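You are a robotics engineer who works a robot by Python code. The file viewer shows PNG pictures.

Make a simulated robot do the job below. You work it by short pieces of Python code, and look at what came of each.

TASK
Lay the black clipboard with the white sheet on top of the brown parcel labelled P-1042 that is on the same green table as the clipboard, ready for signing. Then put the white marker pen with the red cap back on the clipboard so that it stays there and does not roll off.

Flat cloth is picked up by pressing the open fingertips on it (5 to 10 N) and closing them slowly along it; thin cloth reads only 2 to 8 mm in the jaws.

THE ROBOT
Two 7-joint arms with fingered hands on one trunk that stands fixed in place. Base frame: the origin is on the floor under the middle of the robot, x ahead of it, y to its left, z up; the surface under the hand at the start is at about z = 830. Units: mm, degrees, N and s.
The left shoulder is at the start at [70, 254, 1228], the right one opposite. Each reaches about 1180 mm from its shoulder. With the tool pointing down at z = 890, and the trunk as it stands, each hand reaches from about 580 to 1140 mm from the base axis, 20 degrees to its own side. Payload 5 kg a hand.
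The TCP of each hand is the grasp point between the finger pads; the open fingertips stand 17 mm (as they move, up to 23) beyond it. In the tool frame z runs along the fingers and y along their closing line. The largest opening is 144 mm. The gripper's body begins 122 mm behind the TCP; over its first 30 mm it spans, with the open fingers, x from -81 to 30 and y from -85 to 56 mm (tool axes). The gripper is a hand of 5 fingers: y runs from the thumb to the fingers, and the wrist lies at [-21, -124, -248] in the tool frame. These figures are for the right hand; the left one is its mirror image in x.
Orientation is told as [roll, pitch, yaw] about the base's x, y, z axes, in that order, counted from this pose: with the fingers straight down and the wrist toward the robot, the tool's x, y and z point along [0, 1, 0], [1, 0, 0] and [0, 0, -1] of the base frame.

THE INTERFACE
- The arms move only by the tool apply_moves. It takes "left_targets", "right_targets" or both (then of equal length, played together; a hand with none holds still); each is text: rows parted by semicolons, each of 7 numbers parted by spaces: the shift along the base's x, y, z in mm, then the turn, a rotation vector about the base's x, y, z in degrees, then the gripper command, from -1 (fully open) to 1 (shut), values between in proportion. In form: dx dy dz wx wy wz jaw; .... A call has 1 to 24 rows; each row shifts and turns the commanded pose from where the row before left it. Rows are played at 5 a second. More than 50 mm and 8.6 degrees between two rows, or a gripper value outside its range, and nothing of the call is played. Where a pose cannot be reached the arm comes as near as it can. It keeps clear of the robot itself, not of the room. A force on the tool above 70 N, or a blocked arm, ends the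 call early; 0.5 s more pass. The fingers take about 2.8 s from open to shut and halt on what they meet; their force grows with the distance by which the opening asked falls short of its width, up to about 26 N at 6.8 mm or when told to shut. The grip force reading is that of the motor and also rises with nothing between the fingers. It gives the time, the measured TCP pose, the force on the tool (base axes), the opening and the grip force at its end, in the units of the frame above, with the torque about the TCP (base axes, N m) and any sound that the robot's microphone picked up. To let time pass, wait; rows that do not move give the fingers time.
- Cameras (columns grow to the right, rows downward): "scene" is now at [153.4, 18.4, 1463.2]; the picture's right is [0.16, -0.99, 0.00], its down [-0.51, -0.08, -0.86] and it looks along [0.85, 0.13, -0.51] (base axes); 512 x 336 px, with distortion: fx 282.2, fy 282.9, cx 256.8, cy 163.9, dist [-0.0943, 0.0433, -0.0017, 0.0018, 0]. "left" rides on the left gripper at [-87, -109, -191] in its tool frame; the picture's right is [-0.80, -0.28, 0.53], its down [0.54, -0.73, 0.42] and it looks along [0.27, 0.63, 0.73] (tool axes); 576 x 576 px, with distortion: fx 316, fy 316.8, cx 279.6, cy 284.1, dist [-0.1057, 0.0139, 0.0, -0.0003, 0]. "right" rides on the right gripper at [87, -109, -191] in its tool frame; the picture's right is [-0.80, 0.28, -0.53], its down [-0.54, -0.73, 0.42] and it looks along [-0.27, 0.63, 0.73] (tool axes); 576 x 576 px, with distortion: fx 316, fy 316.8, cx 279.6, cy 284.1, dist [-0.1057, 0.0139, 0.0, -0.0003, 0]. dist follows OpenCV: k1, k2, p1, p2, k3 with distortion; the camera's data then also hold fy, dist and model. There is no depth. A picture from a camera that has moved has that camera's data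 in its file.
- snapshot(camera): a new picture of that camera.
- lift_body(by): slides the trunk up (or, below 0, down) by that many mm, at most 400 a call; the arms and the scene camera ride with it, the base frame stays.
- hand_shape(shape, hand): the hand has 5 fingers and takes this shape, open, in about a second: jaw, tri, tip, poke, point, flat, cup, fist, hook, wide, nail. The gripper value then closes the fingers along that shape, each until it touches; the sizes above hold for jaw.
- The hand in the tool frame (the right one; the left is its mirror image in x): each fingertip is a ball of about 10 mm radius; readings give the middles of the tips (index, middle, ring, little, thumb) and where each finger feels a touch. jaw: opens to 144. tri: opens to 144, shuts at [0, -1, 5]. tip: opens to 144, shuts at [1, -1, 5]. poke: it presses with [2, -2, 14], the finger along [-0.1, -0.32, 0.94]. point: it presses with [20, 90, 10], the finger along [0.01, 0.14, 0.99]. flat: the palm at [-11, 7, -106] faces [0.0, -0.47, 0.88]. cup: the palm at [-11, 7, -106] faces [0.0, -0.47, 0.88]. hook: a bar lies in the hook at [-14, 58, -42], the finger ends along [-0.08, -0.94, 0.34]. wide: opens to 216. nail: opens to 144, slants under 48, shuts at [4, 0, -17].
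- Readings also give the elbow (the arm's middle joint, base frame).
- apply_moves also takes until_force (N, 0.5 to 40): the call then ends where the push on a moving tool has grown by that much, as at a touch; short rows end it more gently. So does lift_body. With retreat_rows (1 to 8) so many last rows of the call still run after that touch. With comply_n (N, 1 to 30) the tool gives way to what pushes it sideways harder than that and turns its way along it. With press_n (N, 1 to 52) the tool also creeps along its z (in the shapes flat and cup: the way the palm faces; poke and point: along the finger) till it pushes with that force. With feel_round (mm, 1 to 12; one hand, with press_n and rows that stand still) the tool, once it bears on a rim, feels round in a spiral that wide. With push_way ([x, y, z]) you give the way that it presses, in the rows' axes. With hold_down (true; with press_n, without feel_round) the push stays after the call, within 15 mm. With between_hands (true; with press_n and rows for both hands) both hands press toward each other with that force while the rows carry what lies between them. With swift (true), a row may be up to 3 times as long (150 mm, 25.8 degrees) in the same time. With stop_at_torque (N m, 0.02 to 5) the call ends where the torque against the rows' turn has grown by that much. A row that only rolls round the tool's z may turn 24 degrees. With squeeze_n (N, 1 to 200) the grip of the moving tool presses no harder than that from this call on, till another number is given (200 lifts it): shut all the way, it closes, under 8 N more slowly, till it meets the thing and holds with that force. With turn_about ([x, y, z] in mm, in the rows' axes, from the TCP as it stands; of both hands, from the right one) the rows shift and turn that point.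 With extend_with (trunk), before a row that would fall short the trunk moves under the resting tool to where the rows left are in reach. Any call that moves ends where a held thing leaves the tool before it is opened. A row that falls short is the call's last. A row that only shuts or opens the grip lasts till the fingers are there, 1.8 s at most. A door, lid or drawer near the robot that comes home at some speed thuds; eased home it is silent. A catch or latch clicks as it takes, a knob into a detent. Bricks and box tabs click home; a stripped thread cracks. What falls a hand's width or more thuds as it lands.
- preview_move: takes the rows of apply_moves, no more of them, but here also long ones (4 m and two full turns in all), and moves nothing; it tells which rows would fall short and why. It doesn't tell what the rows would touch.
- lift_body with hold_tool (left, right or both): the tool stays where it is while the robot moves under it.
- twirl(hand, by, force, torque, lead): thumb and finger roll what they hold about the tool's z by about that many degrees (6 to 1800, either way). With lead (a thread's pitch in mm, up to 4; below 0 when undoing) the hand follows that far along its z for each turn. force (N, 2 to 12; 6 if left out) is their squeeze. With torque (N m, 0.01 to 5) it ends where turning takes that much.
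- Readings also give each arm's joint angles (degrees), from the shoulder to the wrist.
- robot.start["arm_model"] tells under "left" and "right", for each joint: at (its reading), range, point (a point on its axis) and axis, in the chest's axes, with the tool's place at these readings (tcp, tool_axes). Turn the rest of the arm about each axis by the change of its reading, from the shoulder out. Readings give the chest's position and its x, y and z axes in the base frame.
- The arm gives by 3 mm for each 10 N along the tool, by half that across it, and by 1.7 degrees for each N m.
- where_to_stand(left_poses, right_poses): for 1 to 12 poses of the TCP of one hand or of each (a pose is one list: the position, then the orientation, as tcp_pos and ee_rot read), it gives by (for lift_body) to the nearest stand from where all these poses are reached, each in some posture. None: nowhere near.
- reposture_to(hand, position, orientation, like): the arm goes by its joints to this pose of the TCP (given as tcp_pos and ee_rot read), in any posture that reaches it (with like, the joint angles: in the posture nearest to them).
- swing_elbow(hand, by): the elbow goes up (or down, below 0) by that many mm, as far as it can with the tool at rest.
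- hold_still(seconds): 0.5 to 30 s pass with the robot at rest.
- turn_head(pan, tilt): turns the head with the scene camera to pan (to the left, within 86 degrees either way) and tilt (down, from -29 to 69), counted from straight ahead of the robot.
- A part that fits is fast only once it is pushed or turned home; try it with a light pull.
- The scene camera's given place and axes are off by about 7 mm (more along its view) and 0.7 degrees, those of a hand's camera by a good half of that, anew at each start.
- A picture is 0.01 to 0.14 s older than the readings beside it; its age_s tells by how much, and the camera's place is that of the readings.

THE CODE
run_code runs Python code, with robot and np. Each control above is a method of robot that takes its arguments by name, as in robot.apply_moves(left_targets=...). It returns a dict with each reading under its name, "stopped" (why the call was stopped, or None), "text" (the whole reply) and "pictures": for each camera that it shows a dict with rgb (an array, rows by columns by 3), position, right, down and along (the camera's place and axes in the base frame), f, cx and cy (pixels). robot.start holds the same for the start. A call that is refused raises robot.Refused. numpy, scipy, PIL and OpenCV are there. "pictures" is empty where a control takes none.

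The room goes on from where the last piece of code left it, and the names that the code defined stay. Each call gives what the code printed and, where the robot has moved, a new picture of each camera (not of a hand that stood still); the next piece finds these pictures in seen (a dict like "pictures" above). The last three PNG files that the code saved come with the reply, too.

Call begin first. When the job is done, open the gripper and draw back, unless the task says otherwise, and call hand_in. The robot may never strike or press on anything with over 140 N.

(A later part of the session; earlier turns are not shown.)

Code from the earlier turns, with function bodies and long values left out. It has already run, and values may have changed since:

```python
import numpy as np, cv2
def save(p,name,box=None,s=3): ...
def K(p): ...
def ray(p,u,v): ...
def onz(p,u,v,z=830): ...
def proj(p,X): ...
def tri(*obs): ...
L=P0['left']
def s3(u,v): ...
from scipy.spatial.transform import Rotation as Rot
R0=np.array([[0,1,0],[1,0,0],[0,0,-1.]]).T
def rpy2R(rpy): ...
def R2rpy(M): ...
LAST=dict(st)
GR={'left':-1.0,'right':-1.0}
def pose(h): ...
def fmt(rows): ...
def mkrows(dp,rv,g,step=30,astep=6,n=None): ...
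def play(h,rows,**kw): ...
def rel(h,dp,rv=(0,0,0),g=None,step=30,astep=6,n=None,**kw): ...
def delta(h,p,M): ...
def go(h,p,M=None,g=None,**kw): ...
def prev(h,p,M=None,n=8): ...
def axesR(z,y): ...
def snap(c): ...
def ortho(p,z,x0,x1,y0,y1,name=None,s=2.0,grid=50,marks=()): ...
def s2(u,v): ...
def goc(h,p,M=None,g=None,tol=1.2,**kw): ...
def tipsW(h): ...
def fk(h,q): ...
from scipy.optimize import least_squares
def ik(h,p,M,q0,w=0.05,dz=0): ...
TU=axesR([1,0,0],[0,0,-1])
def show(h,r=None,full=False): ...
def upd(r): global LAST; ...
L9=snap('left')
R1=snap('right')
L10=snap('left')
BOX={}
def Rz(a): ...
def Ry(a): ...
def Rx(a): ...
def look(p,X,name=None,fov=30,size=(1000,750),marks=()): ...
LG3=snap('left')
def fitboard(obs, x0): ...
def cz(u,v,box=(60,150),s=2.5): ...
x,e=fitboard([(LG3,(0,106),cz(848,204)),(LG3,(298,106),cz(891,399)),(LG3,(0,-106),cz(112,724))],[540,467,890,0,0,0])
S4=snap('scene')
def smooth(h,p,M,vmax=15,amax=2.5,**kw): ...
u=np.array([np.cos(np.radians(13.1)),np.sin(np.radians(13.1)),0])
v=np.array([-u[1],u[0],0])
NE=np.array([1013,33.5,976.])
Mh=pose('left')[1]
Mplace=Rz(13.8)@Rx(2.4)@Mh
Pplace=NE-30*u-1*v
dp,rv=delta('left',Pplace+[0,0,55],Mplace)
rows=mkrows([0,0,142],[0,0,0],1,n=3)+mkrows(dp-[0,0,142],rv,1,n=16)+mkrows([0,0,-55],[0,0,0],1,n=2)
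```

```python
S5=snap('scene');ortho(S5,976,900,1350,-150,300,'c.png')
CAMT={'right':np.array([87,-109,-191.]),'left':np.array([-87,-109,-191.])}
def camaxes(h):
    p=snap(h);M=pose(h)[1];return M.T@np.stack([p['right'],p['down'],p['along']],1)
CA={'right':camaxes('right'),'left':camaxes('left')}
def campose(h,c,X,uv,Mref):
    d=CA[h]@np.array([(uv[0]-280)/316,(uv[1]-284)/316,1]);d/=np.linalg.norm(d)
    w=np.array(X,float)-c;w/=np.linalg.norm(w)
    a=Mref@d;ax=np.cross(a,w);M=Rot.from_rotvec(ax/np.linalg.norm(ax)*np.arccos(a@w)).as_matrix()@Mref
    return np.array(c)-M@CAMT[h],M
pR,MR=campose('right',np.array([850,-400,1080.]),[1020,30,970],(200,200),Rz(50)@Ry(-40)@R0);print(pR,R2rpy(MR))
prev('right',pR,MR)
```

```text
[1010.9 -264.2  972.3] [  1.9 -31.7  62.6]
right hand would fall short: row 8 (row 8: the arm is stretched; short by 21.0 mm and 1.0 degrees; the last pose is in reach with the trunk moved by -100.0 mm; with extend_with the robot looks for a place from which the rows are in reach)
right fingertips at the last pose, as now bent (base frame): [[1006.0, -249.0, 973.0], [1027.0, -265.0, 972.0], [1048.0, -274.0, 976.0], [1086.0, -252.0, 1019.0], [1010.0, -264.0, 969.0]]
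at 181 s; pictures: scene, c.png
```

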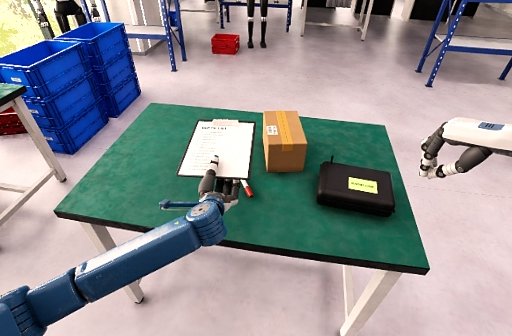

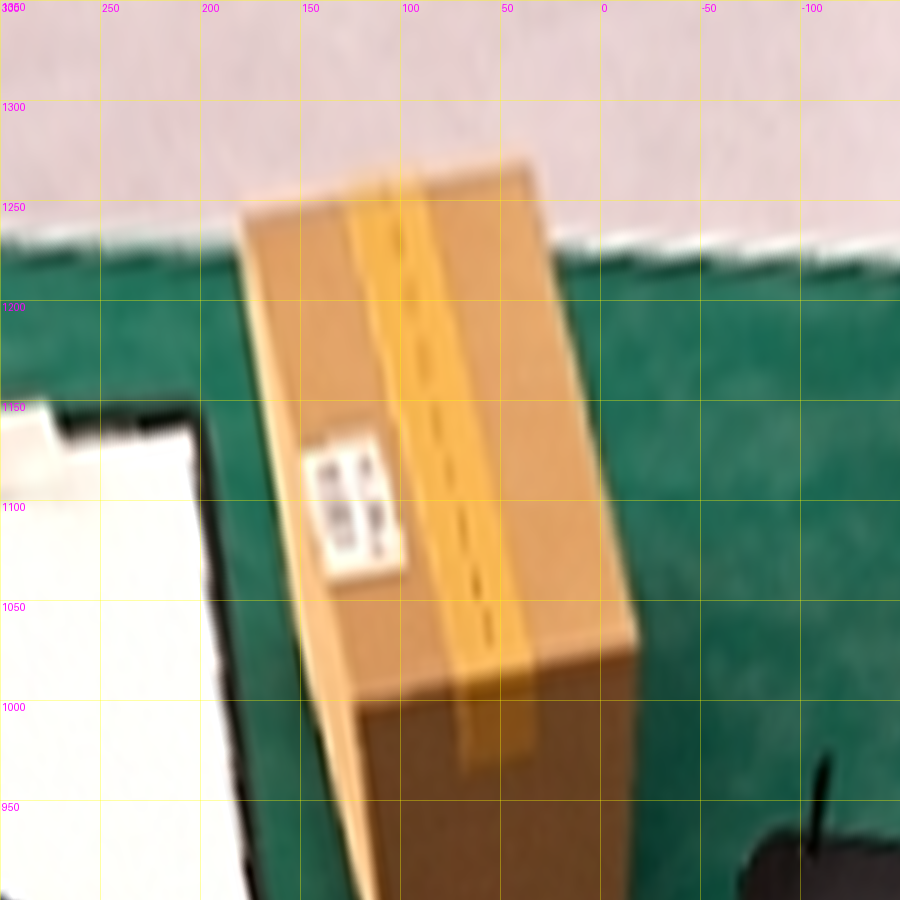

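```python
pR,MR=campose('right',np.array([780,-440,1090.]),[1020,30,970],(205,205),Rz(50)@Ry(-40)@R0);print(pR,R2rpy(MR))
r=go('right',pR,MR);show('right')
r=smooth('left',Pplace-12*u+[0,0,50],Mplace);show('left',full=True)
r=rel('left',[0,0,0],n=3)
R3=snap('right');look(R3,[1050,30,980],'a.png',fov=45,marks=[BOX['NR'],BOX['FR']])
LG4=snap('left');save(LG4,'b.png',(60,150,500,500),2.5)
S6=snap('scene');save(S6,'c.png',(190,70,390,230),5)
```

```text
[ 952.1 -315.5  986. ] [  1.3 -32.6  58.8]
right stop: None | pos [952.6, -312.0, 986.7] rot [1.0, -32.4, 58.6] F [0.2, 0.6, 0.5] T [-0.04, 0.0, -0.03] open 0.0 gf 26.1
left stop: None | pos [970.9, 20.2, 1026.4] rot [-172.1, 72.1, 20.9] F [-0.5, -0.9, -3.0] T [0.02, 0.24, -0.02] open 6.0 gf 25.4
  tips [[-7.6, 11.4, 4.6], [16.6, 11.2, 5.5], [38.8, 8.5, 0.4], [61.8, 12.8, -17.5], [-0.7, -9.7, 2.6]] 
  q [42.5, 3.0, -53.8, 71.5, -31.3, -67.1, -108.5] elbow [404.9, 251.3, 1051.6] {'left_touch': [[-8.7, 5.0, 7.6], [14.3, 3.9, 6.8], [38.8, 1.4, 2.5], None, [-0.3, -1.9, -0.3]]}
at 190 s; pictures: scene, right, left, a.png, b.png, c.png
```

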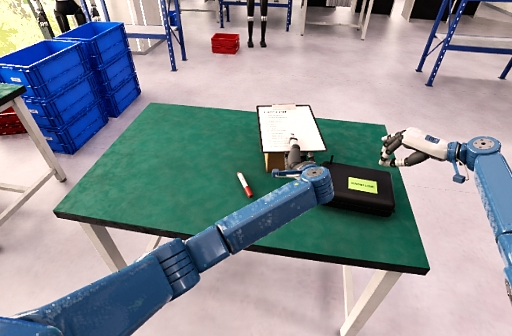

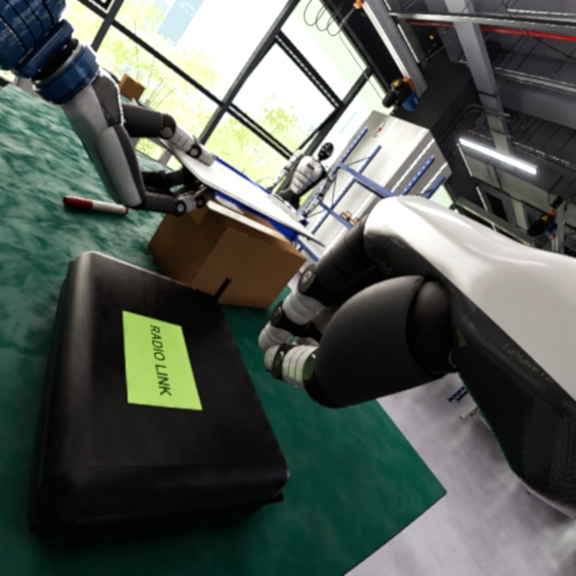

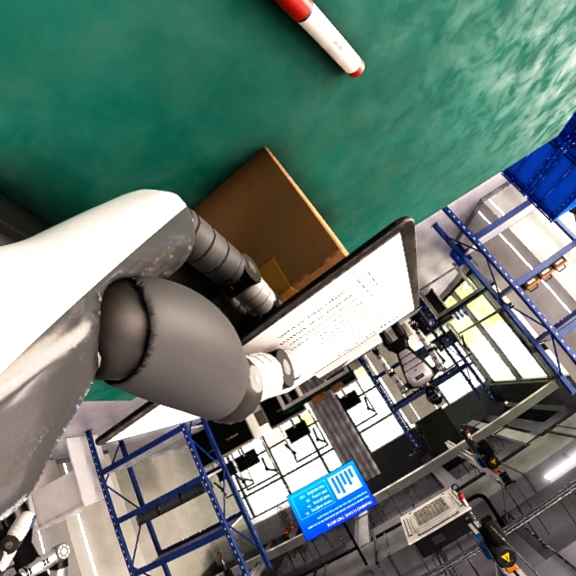

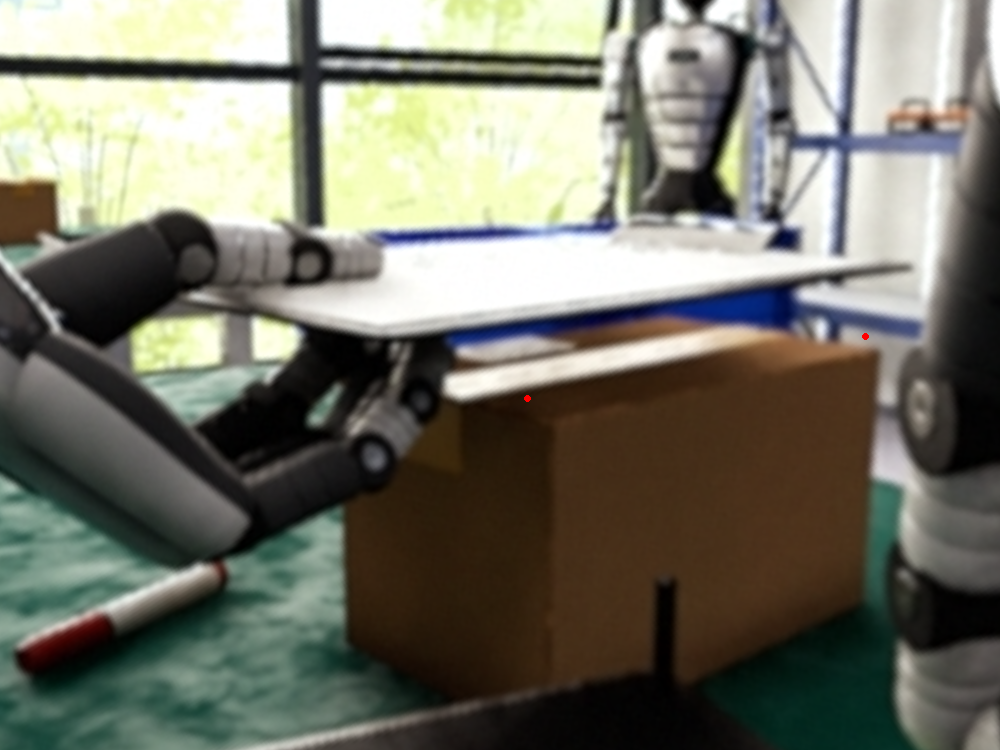

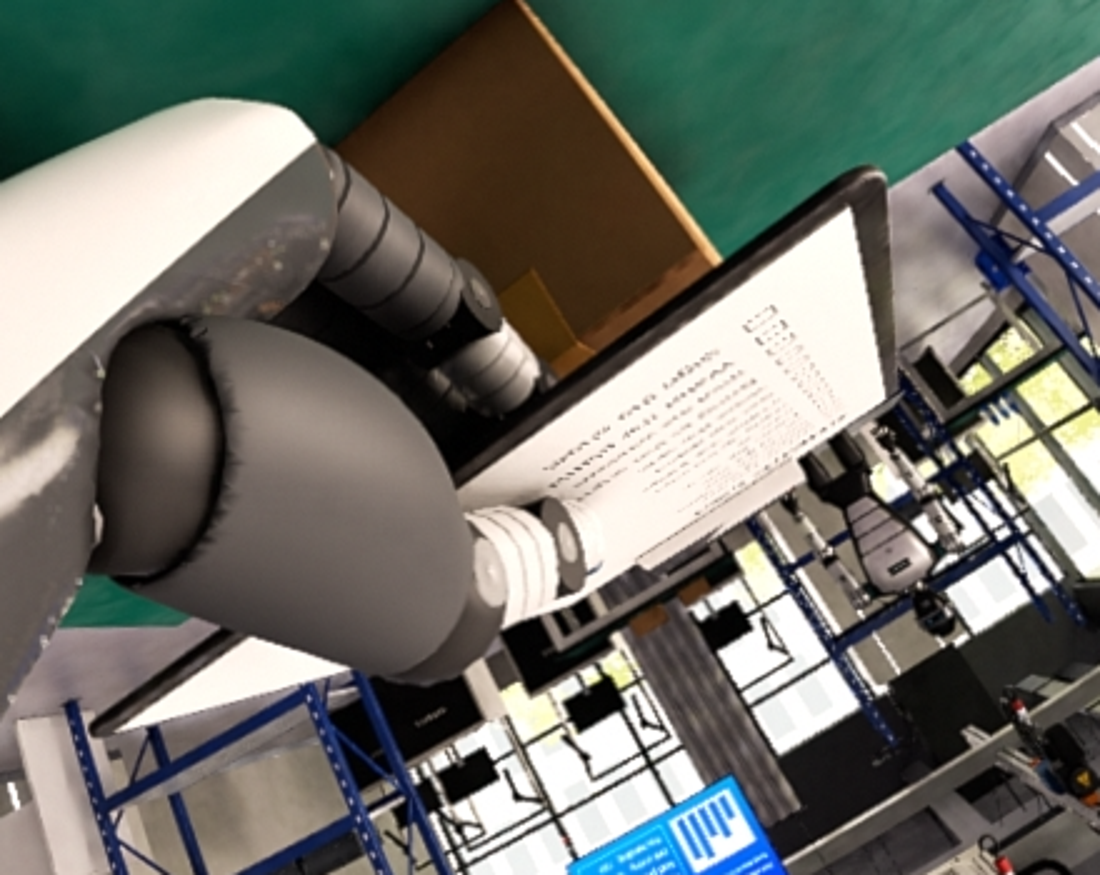

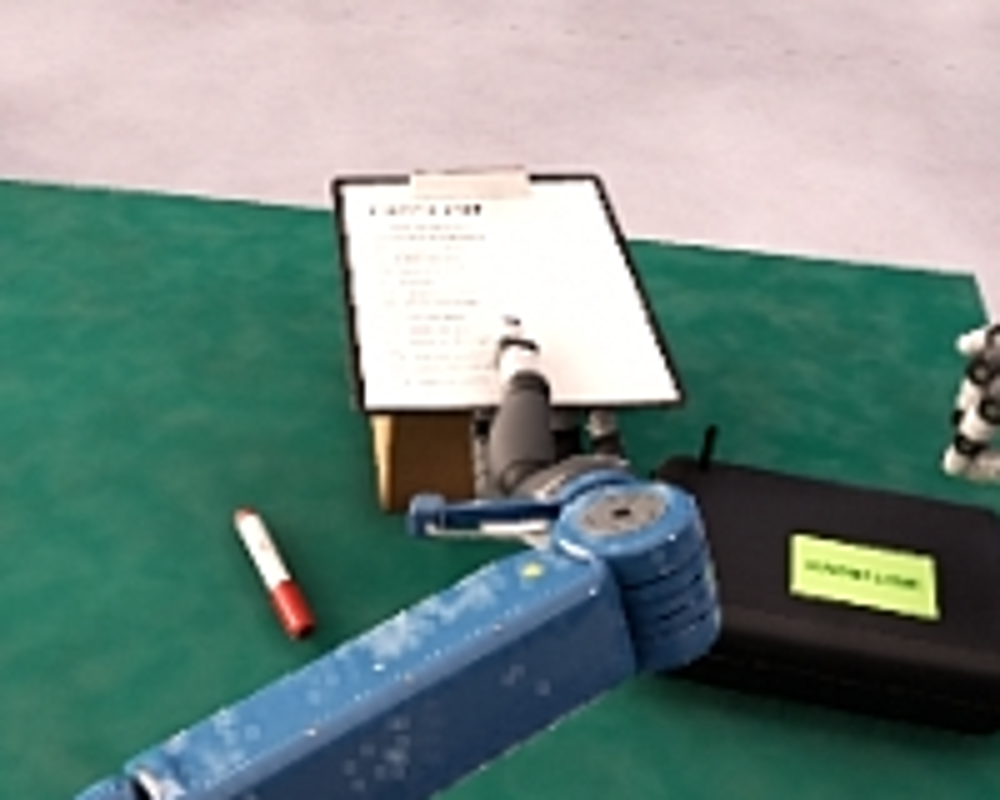

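```python
print('NL bottom',onz(LG4,266,147,832))
print('tape top-left',tri((LG4,*cz(578,343)),(L9,*s2(860,533)),(L10,*s2(947,481))))
x,e=fitboard([(LG4,(0,106),cz(849,205)),(LG4,(298,106),cz(886,396)),(LG4,(0,-106),cz(113,727))],[900,0,1030,0,0,13]);print(x)
r=goc('left',Pplace+[0,0,25],Mplace,step=4,until_force=2);show('left')
r=rel('left',[0,0,-32],step=1.5,until_force=1.5);show('left',full=True)
r=rel('left',[0,0,0],n=4);show('left',full=True)
R3=snap('right');look(R3,[1050,30,980],'a.png',fov=45)
```

```text
NL bottom [989.9 104.5 832. ]
tape top-left (array([1009.2,   51.8,  971. ]), [0.6, 1.7, 1.3])
[ 899.     4.8 1027.3   -0.3    0.4   12.6]
left stop: None | pos [983.7, 25.6, 1000.3] rot [-172.9, 72.0, 20.5] F [0.3, 0.0, -3.0] T [-0.07, 0.21, 0.0] open 5.9 gf 26.4
left stop: stopped in row 17 (left hand): the force on the tool changed by as much as was asked; the commanded pose now lies on the row's line, as far along as the tool got | pos [983.2, 27.5, 977.1] rot [-172.8, 71.8, 20.7] F [-1.0, 0.9, -0.5] T [-0.02, 0.19, 0.0] open 6.0 gf 26.2
  tips [[-7.6, 11.4, 4.6], [15.5, 11.6, 3.6], [38.8, 8.5, 0.4], [61.8, 12.8, -17.5], [-0.7, -9.7, 2.6]] 
  q [42.3, 1.6, -54.7, 63.5, -34.5, -62.2, -102.7] elbow [399.4, 235.8, 1049.3] {'left_touch': [[-8.6, 5.5, 5.5], [16.1, 4.8, 7.4], [39.1, 0.8, 3.1], None, [0.5, -1.8, 0.4]]}
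left stop: None | pos [983.3, 27.2, 977.1] rot [-172.8, 71.8, 20.7] F [-0.2, 0.4, -1.3] T [-0.05, 0.2, 0.03] open 6.0 gf 26.1
  tips [[-7.6, 11.4, 4.6], [15.5, 11.6, 3.6], [38.8, 8.5, 0.4], [61.8, 12.8, -17.5], [-0.7, -9.7, 2.6]] 
  q [42.3, 1.5, -54.7, 63.5, -34.5, -62.2, -102.7] elbow [402.9, 236.6, 1052.1] {'left_mean force': [-0.19, 0.62, -1.37], 'left_touch': [[-8.9, 4.4, 6.2], [16.1, 4.3, 7.1], [39.1, 1.2, 3.2], None, [-0.9, -2.1, 0.4]]}
at 197 s; pictures: scene, left, a.png
```

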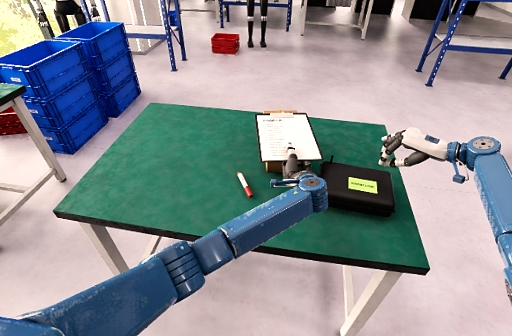

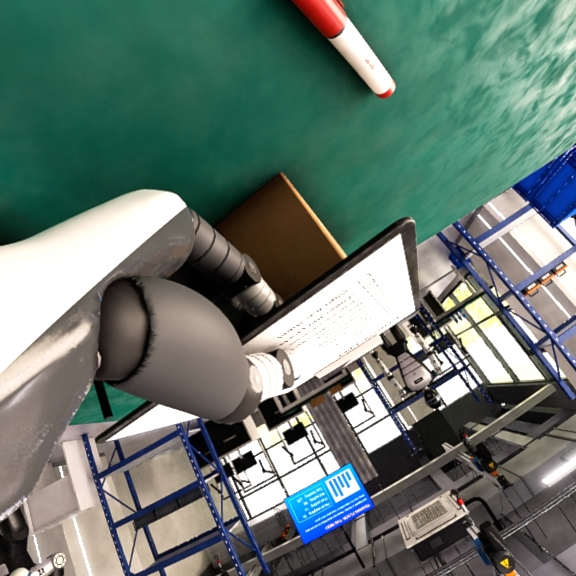

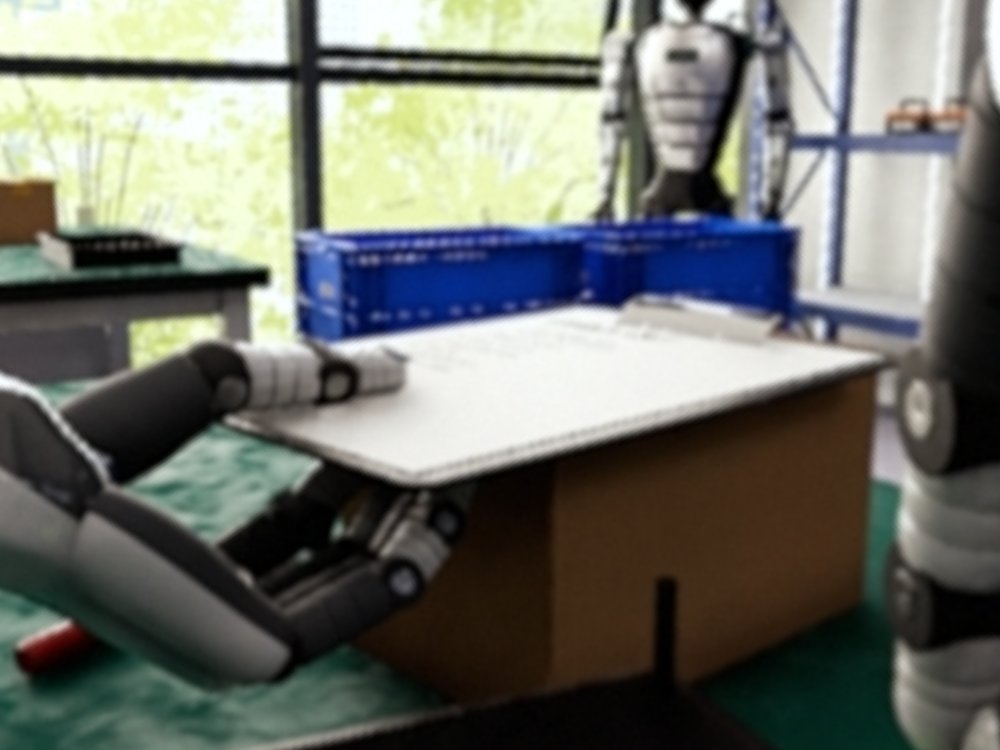

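```python
Mlev=Rz(13.8)@Rx(1.5)@TU
prev('left',[982,27,977],Mlev,n=4)
r=smooth('left',[982,27,977],Mlev,amax=1.5);r=rel('left',[0,0,0],n=3);show('left',full=True)
r=play('left',[[0,0,0,0,0,0,g] for g in [0.9,0.8,0.7,0.6,0.55,0.55,0.55]]);show('left',full=True);print(tipsW('left'))
R3=snap('right');look(R3,[1050,30,980],'a.png',fov=45)
LG5=snap('left');save(LG5,'b.png',(60,100,520,500),2.5)
```

```text
every row is in reach
left fingertips at the last pose, as now bent (base frame): [[984.0, 35.0, 967.0], [989.0, 11.0, 966.0], [991.0, -12.0, 968.0], [980.0, -37.0, 964.0], [985.0, 27.0, 988.0]]
left stop: None | pos [982.3, 26.0, 977.6] rot [-97.3, 88.5, 96.6] F [-0.8, 0.7, 2.8] T [0.1, 0.0, -0.08] open 5.9 gf 26.3
  tips [[-7.6, 11.4, 4.6], [15.5, 11.6, 3.6], [39.2, 9.9, 1.8], [61.8, 12.8, -17.5], [-0.3, -9.3, 1.5]] 
  q [44.7, 0.4, -48.1, 67.6, -14.3, -71.6, -118.8] elbow [415.1, 233.1, 1066.1] {'left_mean force': [-0.24, 0.58, 2.07], 'left_touch': [[-8.5, 4.2, 4.1], [16.4, 3.6, 4.3], [39.3, 1.9, 1.6], None, [-0.6, -0.2, 1.8]]}
left stop: None | pos [982.4, 25.8, 978.1] rot [-96.9, 88.7, 97.0] F [-0.1, 0.5, -0.4] T [0.03, 0.03, 0.01] open 31.3 gf 0.1
  tips [[-8.8, 26.8, 6.2], [15.9, 26.2, 5.7], [39.1, 27.2, 0.1], [60.5, 28.7, -17.3], [1.4, -26.6, 3.9]] 
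  q [44.7, 0.4, -48.0, 67.7, -14.2, -71.6, -118.7] elbow [415.1, 233.1, 1066.1] {'left_mean force': [-0.2, 0.08, -0.29]}
[[ 986.2   36.4  951.5]
 [ 991.7   12.3  951.6]
 [ 991.8  -11.5  950. ]
 [ 980.1  -36.4  948. ]
 [ 986.6   24.8 1004.7]]
at 206 s; pictures: scene, left, a.png, b.png
```

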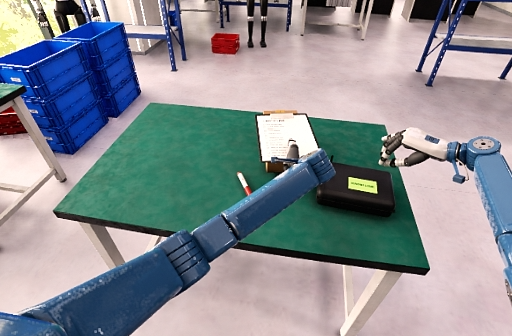

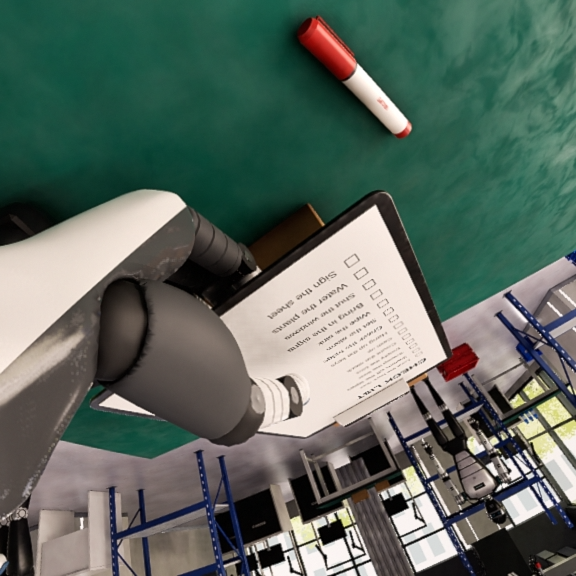

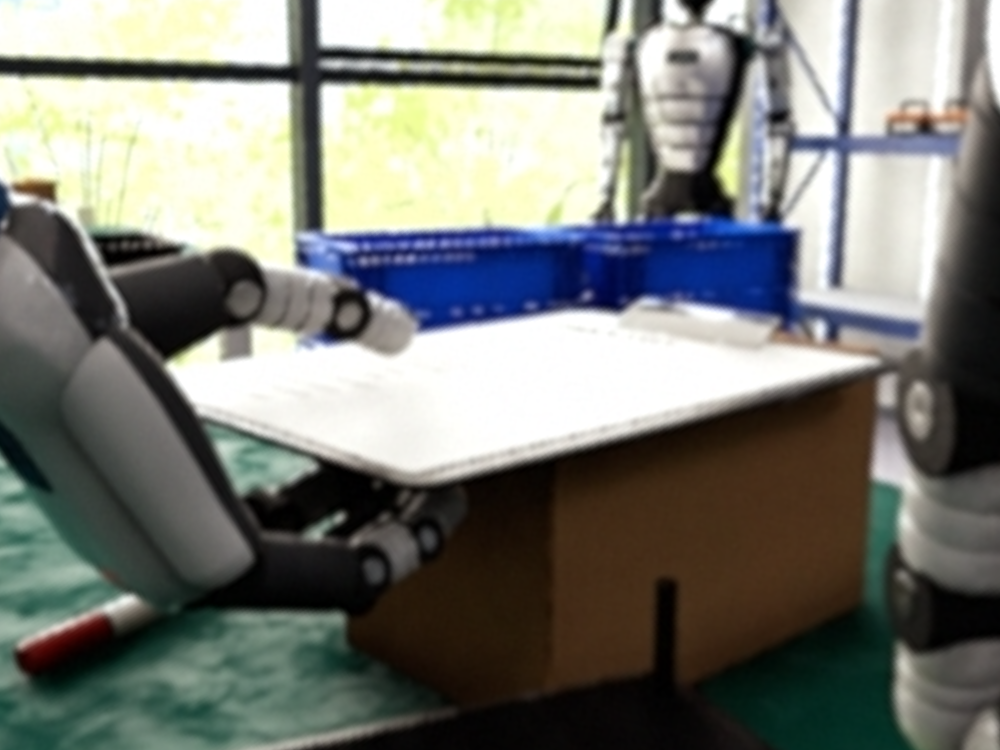

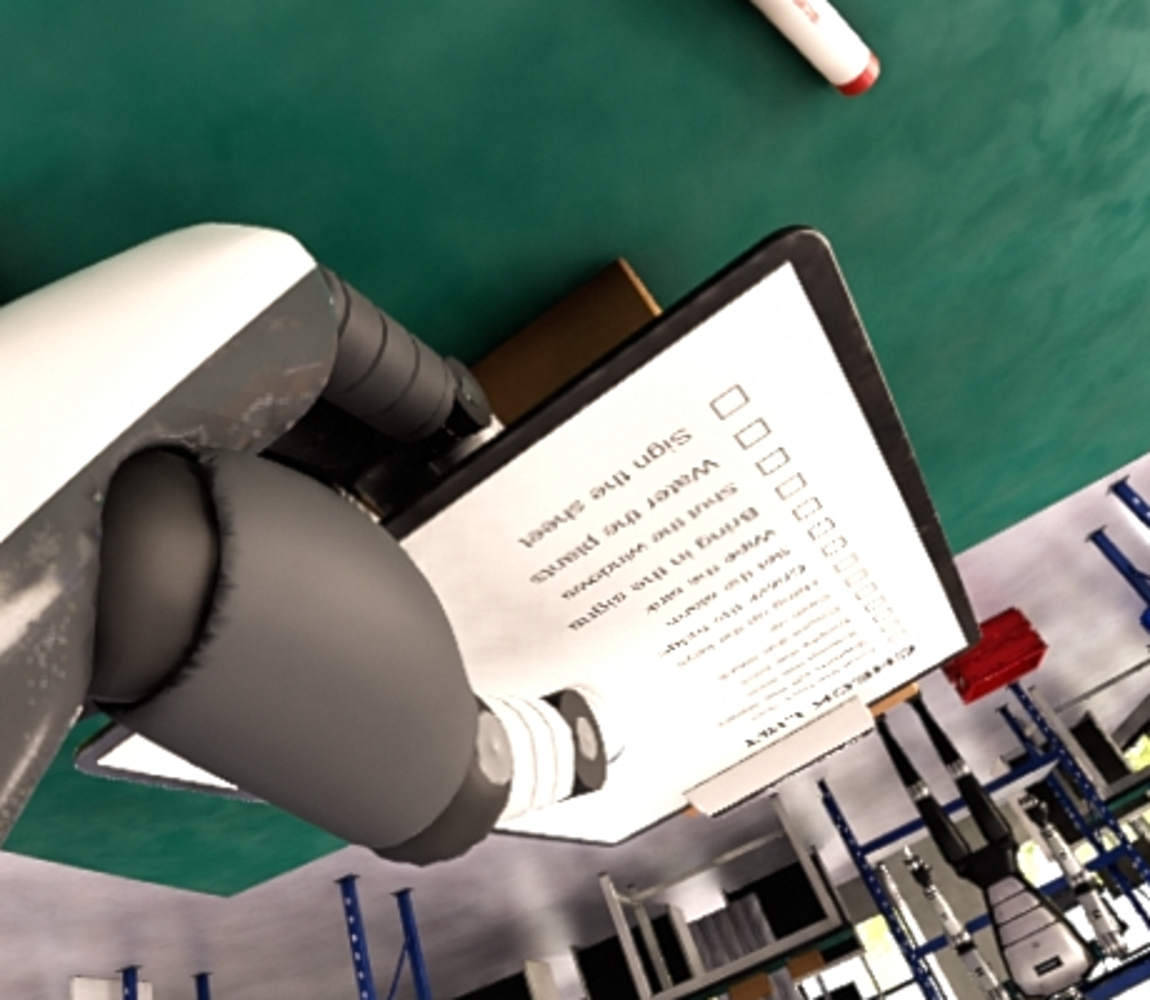

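```python
b5=(60,100)
x,e=fitboard([(LG5,(0,106),cz(790,261,b5)),(LG5,(298,106),cz(967,644,b5)),(LG5,(0,-106),cz(95,763,b5)),(LG5,(298,-106),cz(613,842,b5))],[900,0,980,0,0,13]);print(x,e)
p0=pose('left')[0]
r=goc('left',np.r_[(p0-67*u)[:2],978.5],Mlev,step=6);show('left')
r=play('left',[[0,0,0,0,0,0,g] for g in [0.7,0.8,0.9,1,1,1,1]],squeeze_n=12);show('left',full=True)
r=rel('left',67*u,step=3,until_force=6);show('left',full=True);print(tipsW('left'),(tipsW('left')-NE)@u)
R3=snap('right');look(R3,[1080,30,980],'a.png',fov=45)
```

```text
[910.    8.  980.6  -0.4   0.1  13.3] [ 0.   0.   0.  -0.1 -0.  -0.   0.   0.1]
left stop: None | pos [916.3, 9.8, 979.0] rot [-94.0, 88.4, 100.0] F [0.2, -0.3, -0.3] T [0.01, -0.02, 0.0] open 31.3 gf 0.0
left stop: None | pos [916.8, 9.9, 978.9] rot [-93.8, 88.5, 100.0] F [1.2, -0.6, -0.6] T [0.01, 0.01, 0.02] open 9.0 gf 12.2
  tips [[-8.0, 12.4, 4.9], [15.8, 11.8, 5.2], [39.4, 11.7, -0.2], [61.0, 12.2, -17.0], [0.2, -9.0, 2.2]] 
  q [39.6, 2.2, -50.2, 79.0, -16.4, -79.0, -117.7] elbow [389.8, 243.2, 1038.4] {'left_mean force': [0.21, -0.04, 0.06], 'left_touch': [[-7.9, 4.3, 4.9], [15.4, 3.9, 4.8], [39.3, 2.7, 0.1], None, [0.1, -0.1, 2.5]]}
left stop: None | pos [980.6, 26.5, 978.6] rot [-94.8, 88.4, 99.1] F [-0.2, 0.5, 0.5] T [0.01, 0.04, -0.01] open 7.3 gf 11.8
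  tips [[-8.0, 12.4, 4.9], [15.6, 11.6, 4.1], [38.8, 10.6, 0.4], [61.0, 12.2, -17.0], [-0.1, -9.2, 3.7]] 
  q [44.9, 0.7, -48.7, 68.0, -13.9, -72.1, -118.4] elbow [416.2, 232.1, 1066.2] {'left_touch': [[-7.9, 3.3, 4.0], [16.0, 2.6, 4.5], [39.0, 2.9, 0.1], None, [0.0, -0.4, 2.9]]}
[[983.4  35.8 966.4]
 [988.3  12.7 966.6]
 [990.3 -10.8 966.9]
 [978.7 -36.4 964.7]
 [984.2  27.2 987.8]] [-28.3 -28.8 -32.2 -49.3 -29.5]
at 219 s; pictures: scene, left, a.png
```

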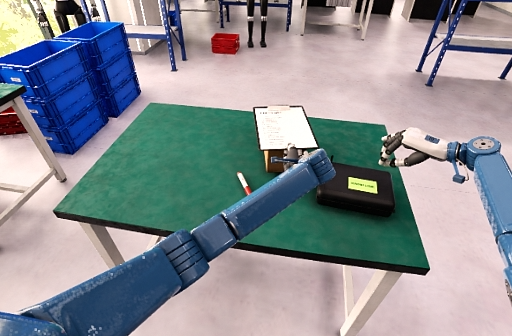

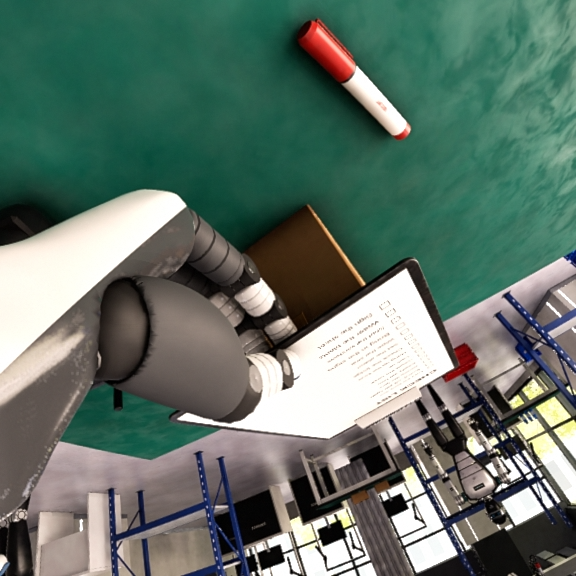

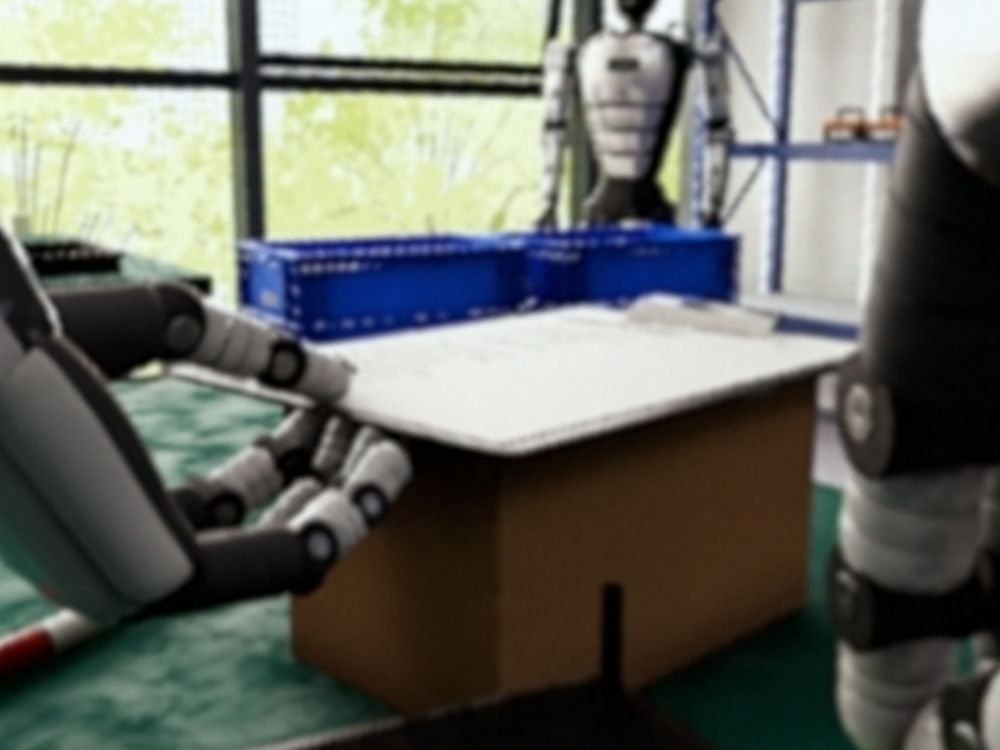

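```python
r=rel('left',5*u,step=1.5,until_force=5);show('left')
r=play('left',[[0,0,0,0,0,0,g] for g in [0.9,0.8,0.7,0.6,0.5,0.5]]);show('left',full=True)
r=rel('left',-80*u,step=10);show('left')
r=go('left',[830,120,1130],None);show('left',full=True)
LG6=snap('left');ortho(LG6,980,900,1400,-180,320,'a.png',marks=[NE+75*v,NE-75*v,NE+250*u+75*v,NE+250*u-75*v])
ortho(LG6,842,780,1030,60,310,'b.png',s=4,grid=20)
```

```text
left stop: None | pos [988.1, 27.6, 979.3] rot [-94.7, 88.4, 99.1] F [-0.3, -0.2, 0.7] T [0.03, 0.04, 0.02] open 7.3 gf 11.8
left stop: None | pos [987.9, 27.7, 979.5] rot [-95.3, 88.4, 98.6] F [-0.3, 0.6, 0.3] T [-0.02, 0.0, 0.03] open 33.4 gf 0.0
  tips [[-8.1, 28.2, 5.7], [14.6, 27.6, 5.9], [38.5, 29.9, -0.1], [61.1, 32.1, -16.9], [0.8, -28.7, 5.4]] 
  q [45.4, 0.5, -48.5, 66.8, -13.6, -71.3, -118.5] elbow [421.2, 231.3, 1068.5] {'left_mean force': [0.15, -0.1, -0.42]}
left stop: None | pos [910.0, 9.6, 978.5] rot [-85.7, 88.3, 108.0] F [0.3, -0.6, -0.1] T [0.0, -0.03, 0.02] open 33.4 gf 0.1
left stop: None | pos [831.2, 118.6, 1131.6] rot [-81.5, 88.5, 112.2] F [0.6, -0.1, 0.3] T [-0.02, 0.02, -0.02] open 34.0 gf 0.0
  tips [[-8.1, 28.2, 5.7], [14.6, 27.6, 5.9], [38.5, 29.9, -0.1], [61.1, 32.1, -16.9], [0.8, -28.7, 5.4]] 
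  q [38.4, 14.2, -43.2, 110.2, -7.7, -98.6, -128.5] elbow [374.1, 345.0, 1037.8] {}
at 227 s; pictures: scene, left, a.png, b.png
```

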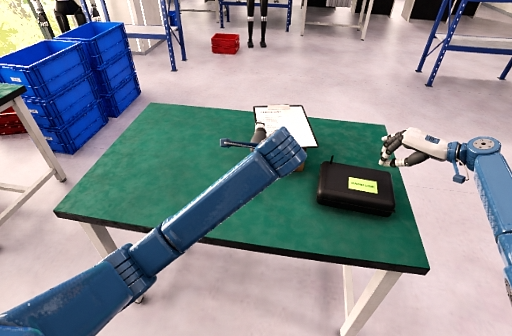

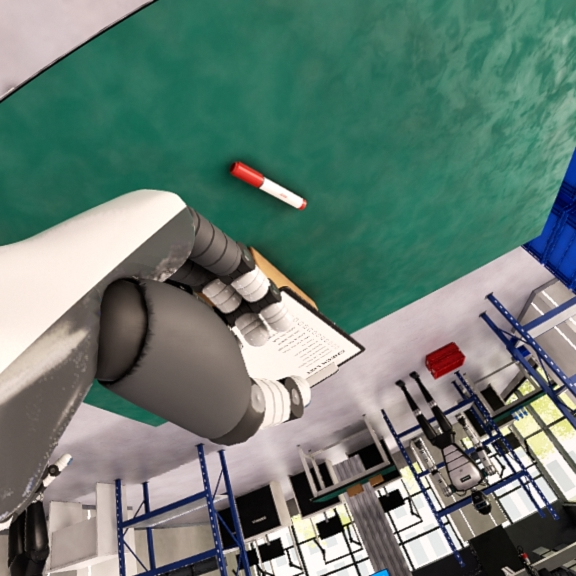

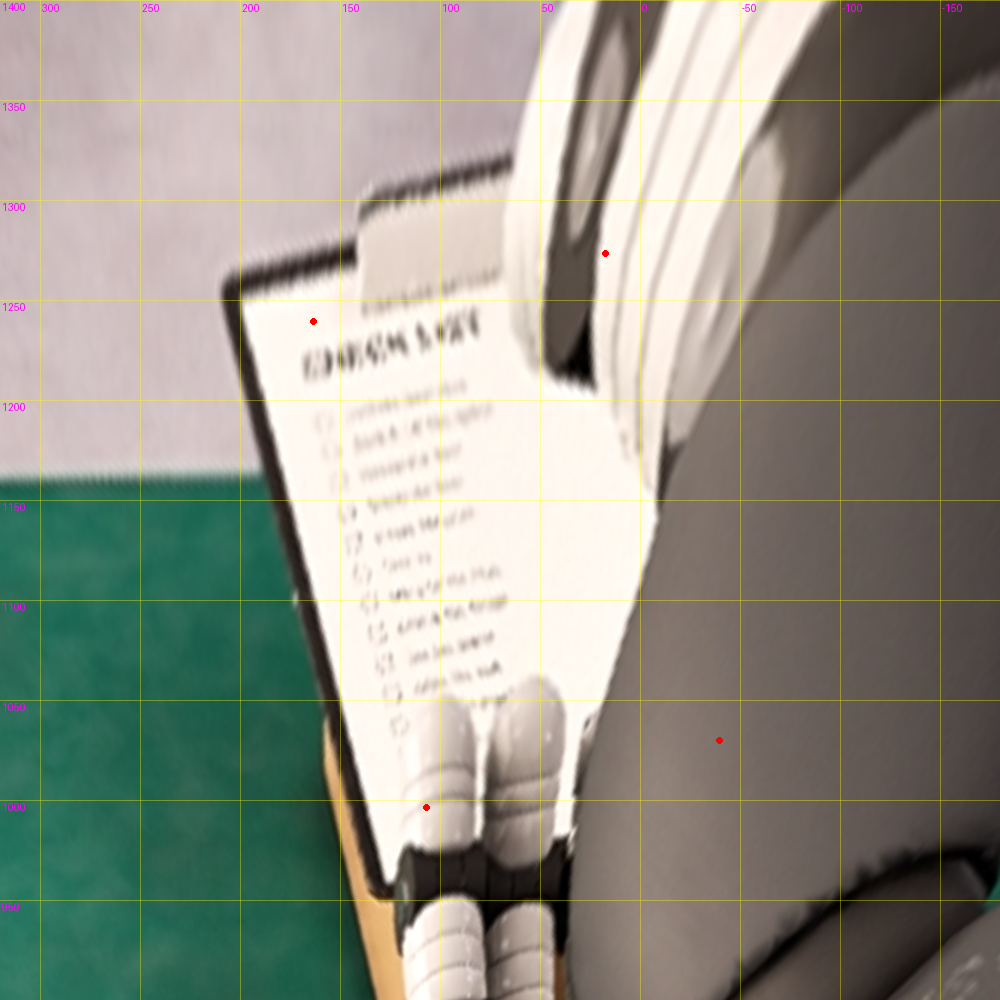

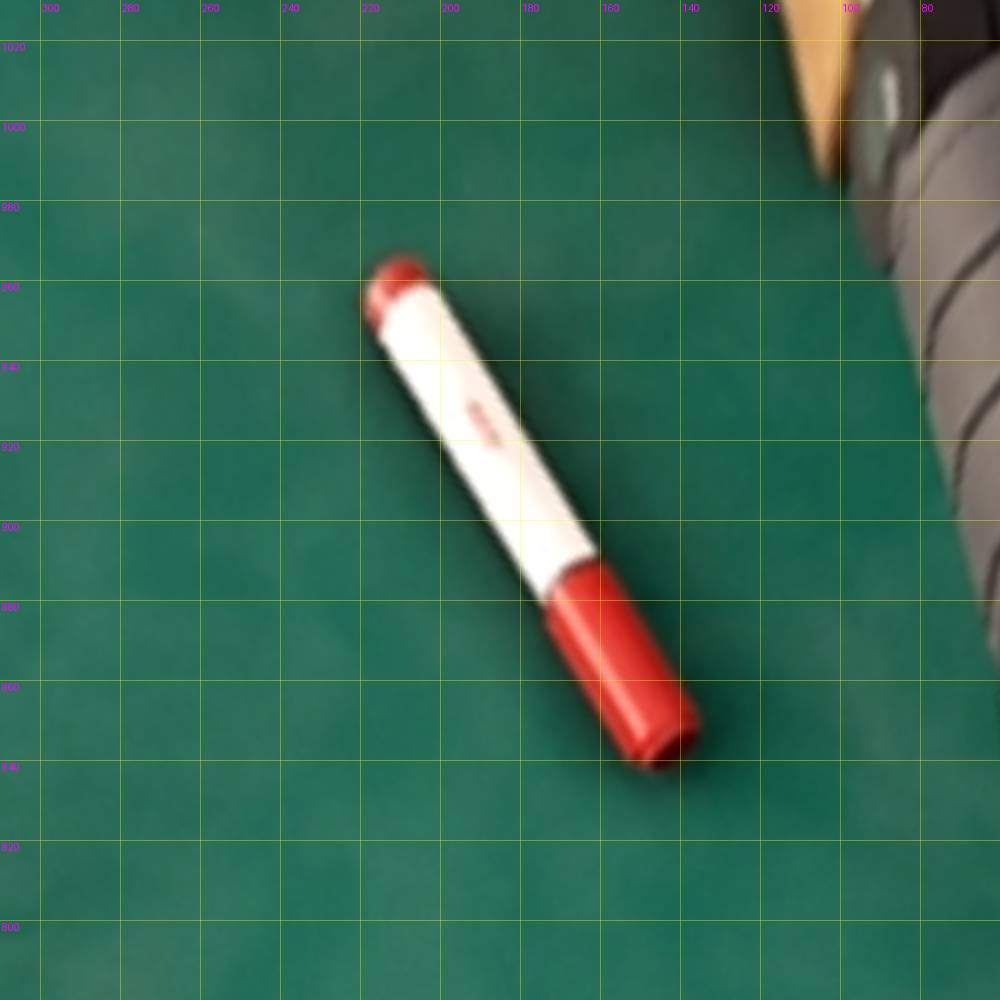

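```python
def penM(adeg,th):
    a=np.array([np.cos(np.radians(adeg)),np.sin(np.radians(adeg)),0]);k=np.array([0,0,1.])
    return axesR(a*np.sin(np.radians(th))-k*np.cos(np.radians(th)),np.cross(a,k))
q0=np.array(LAST['left_joint angles'])
for dz in [0,-100,-160]:
  for nm,p,M in [('pick',[895,172,846],penM(31,45)),('above',[860,160,1060],penM(31,45)),('place',[1110,55,993],penM(25,45)),('place13',[1100,55,993],penM(13,45)),('placeup',[1110,55,1040],penM(25,45))]:
    q,e=ik('left',np.array(p),M,np.array([50,30,-40,70,20,-70,-50.]),w=0.02,dz=dz);print(dz,nm,q,round(e,1),fk('left',q)[2][3]+[0,0,dz])
prev('left',[800,280,1100],penM(31,45),n=20)
```

```text
0 pick [ 29.1  21.2 -35.8  84.6  15.3 -44.2 -37.3] 0.0 [ 312.7  401.2 1009.5]
0 above [ 37.7  25.1 -33.7 105.   21.4 -69.  -33.5] 0.0 [ 358.9  431.6 1059. ]
0 place [ 62.3   0.4 -36.   36.9  33.7 -37.6 -61.4] 0.0 [ 499.6  233.  1189.9]
0 place13 [ 60.9   1.9 -30.3  38.2  48.6 -42.1 -85.1] 0.0 [ 496.   248.3 1181.4]
0 placeup [ 63.6   1.6 -35.9  41.5  32.9 -42.5 -58.9] 0.0 [ 504.   242.6 1199.3]
-100 pick [ 33.4  23.6 -35.   93.1  18.9 -54.9 -36.4] 0.0 [336.5 419.4 934.2]
-100 above [ 45.6  24.6 -32.1 107.3  26.2 -78.4 -33.4] 0.0 [ 402.1  428.6 1001.1]
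-100 place [ 65.7   2.3 -35.4  44.8  32.6 -47.3 -57.4] 0.0 [ 510.7  248.7 1115.7]
-100 place13 [ 64.5   4.  -31.2  45.9  46.2 -50.3 -77.2] 0.0 [ 507.5  265.  1108.4]
-100 placeup [ 68.1   2.6 -34.9  46.5  32.8 -51.1 -56.7] 0.0 [ 517.4  251.  1134.5]
-160 pick [ 36.8  24.3 -34.3  96.8  21.3 -60.9 -36.1] 0.0 [355.2 425.3 892.3]
-160 above [ 50.9  23.9 -31.1 107.3  28.9 -83.6 -33.5] 0.0 [428.6 423.3 971.8]
-160 place [ 68.8   2.6 -34.7  46.8  32.9 -52.1 -56.5] 0.0 [ 519.3  251.1 1080.3]
-160 place13 [ 67.7   4.3 -30.8  47.8  45.7 -54.7 -74.7] 0.0 [ 516.5  267.7 1073. ]
-160 placeup [ 71.8   2.4 -34.   47.1  33.4 -55.3 -56.3] 0.0 [ 526.   250.3 1103.4]
every row is in reach
left fingertips at the last pose, as now bent (base frame): [[810.0, 257.0, 1088.0], [824.0, 266.0, 1105.0], [836.0, 272.0, 1125.0], [839.0, 270.0, 1153.0], [785.0, 309.0, 1096.0]]
at 227 s; pictures: scene
```

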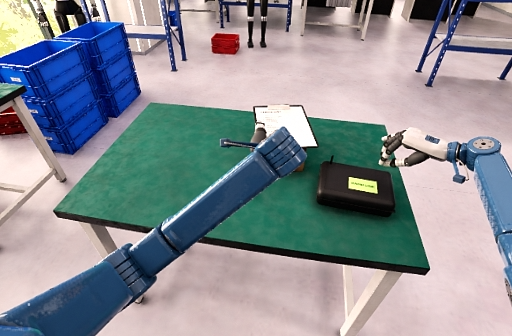

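```python
Mp=penM(31,45);ap=np.array([np.cos(np.radians(31)),np.sin(np.radians(31)),0])
r=go('left',[800,230,1080],Mp);show('left',full=True)
r=upd(robot.hand_shape(shape='tip',hand='left'));GR['left']=-1
r=rel('left',[0,0,0],g=0.35,n=8)
r=goc('left',np.array([897,174,842])-45*Mp[:,2]+[0,0,15],Mp,step=20);show('left',full=True)
LP=snap('left');ortho(LP,842,780,1030,60,310,'a.png',s=4,grid=20)
pR,MR=campose('right',np.array([700,-330,1130.]),[900,170,860],(205,205),pose('right')[1]);print(pR,R2rpy(MR))
r=go('right',pR,MR);show('right')
look(snap('right'),[900,170,890],'b.png',fov=35)
```

```text
left stop: None | pos [797.1, 233.1, 1077.6] rot [44.5, -0.1, -59.0] F [0.2, -0.3, -0.5] T [0.05, -0.03, 0.02] open 34.0 gf 0.1
  tips [[-8.1, 28.2, 5.7], [14.6, 27.6, 5.9], [38.5, 29.9, -0.1], [61.1, 32.1, -16.9], [0.8, -28.7, 5.4]] 
  q [23.6, 12.7, -8.3, 117.1, 19.6, -81.6, -56.2] elbow [284.2, 351.1, 980.2] {}
left stop: None | pos [870.2, 157.9, 888.6] rot [45.1, -0.2, -59.2] F [-0.1, 0.1, -0.2] T [-0.02, 0.03, -0.02] open 46.5 gf 0.2
  tips [[-0.5, 33.7, 5.2], [13.3, -5.7, -67.4], [36.6, -9.5, -78.0], [52.2, -11.3, -88.1], [-0.1, -35.2, 3.7]] 
  q [22.9, 14.1, -23.9, 93.8, 12.6, -53.5, -47.6] elbow [278.3, 352.5, 976.1] {}
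[ 846.6 -218.9  981.4] [  1.8 -18.7  63.2]
right stop: None | pos [847.4, -218.8, 983.0] rot [1.8, -18.8, 63.3] F [-0.6, 0.0, -0.1] T [-0.02, 0.0, 0.01] open 0.0 gf 26.1
at 242 s; pictures: scene, right, left, a.png, b.png
```

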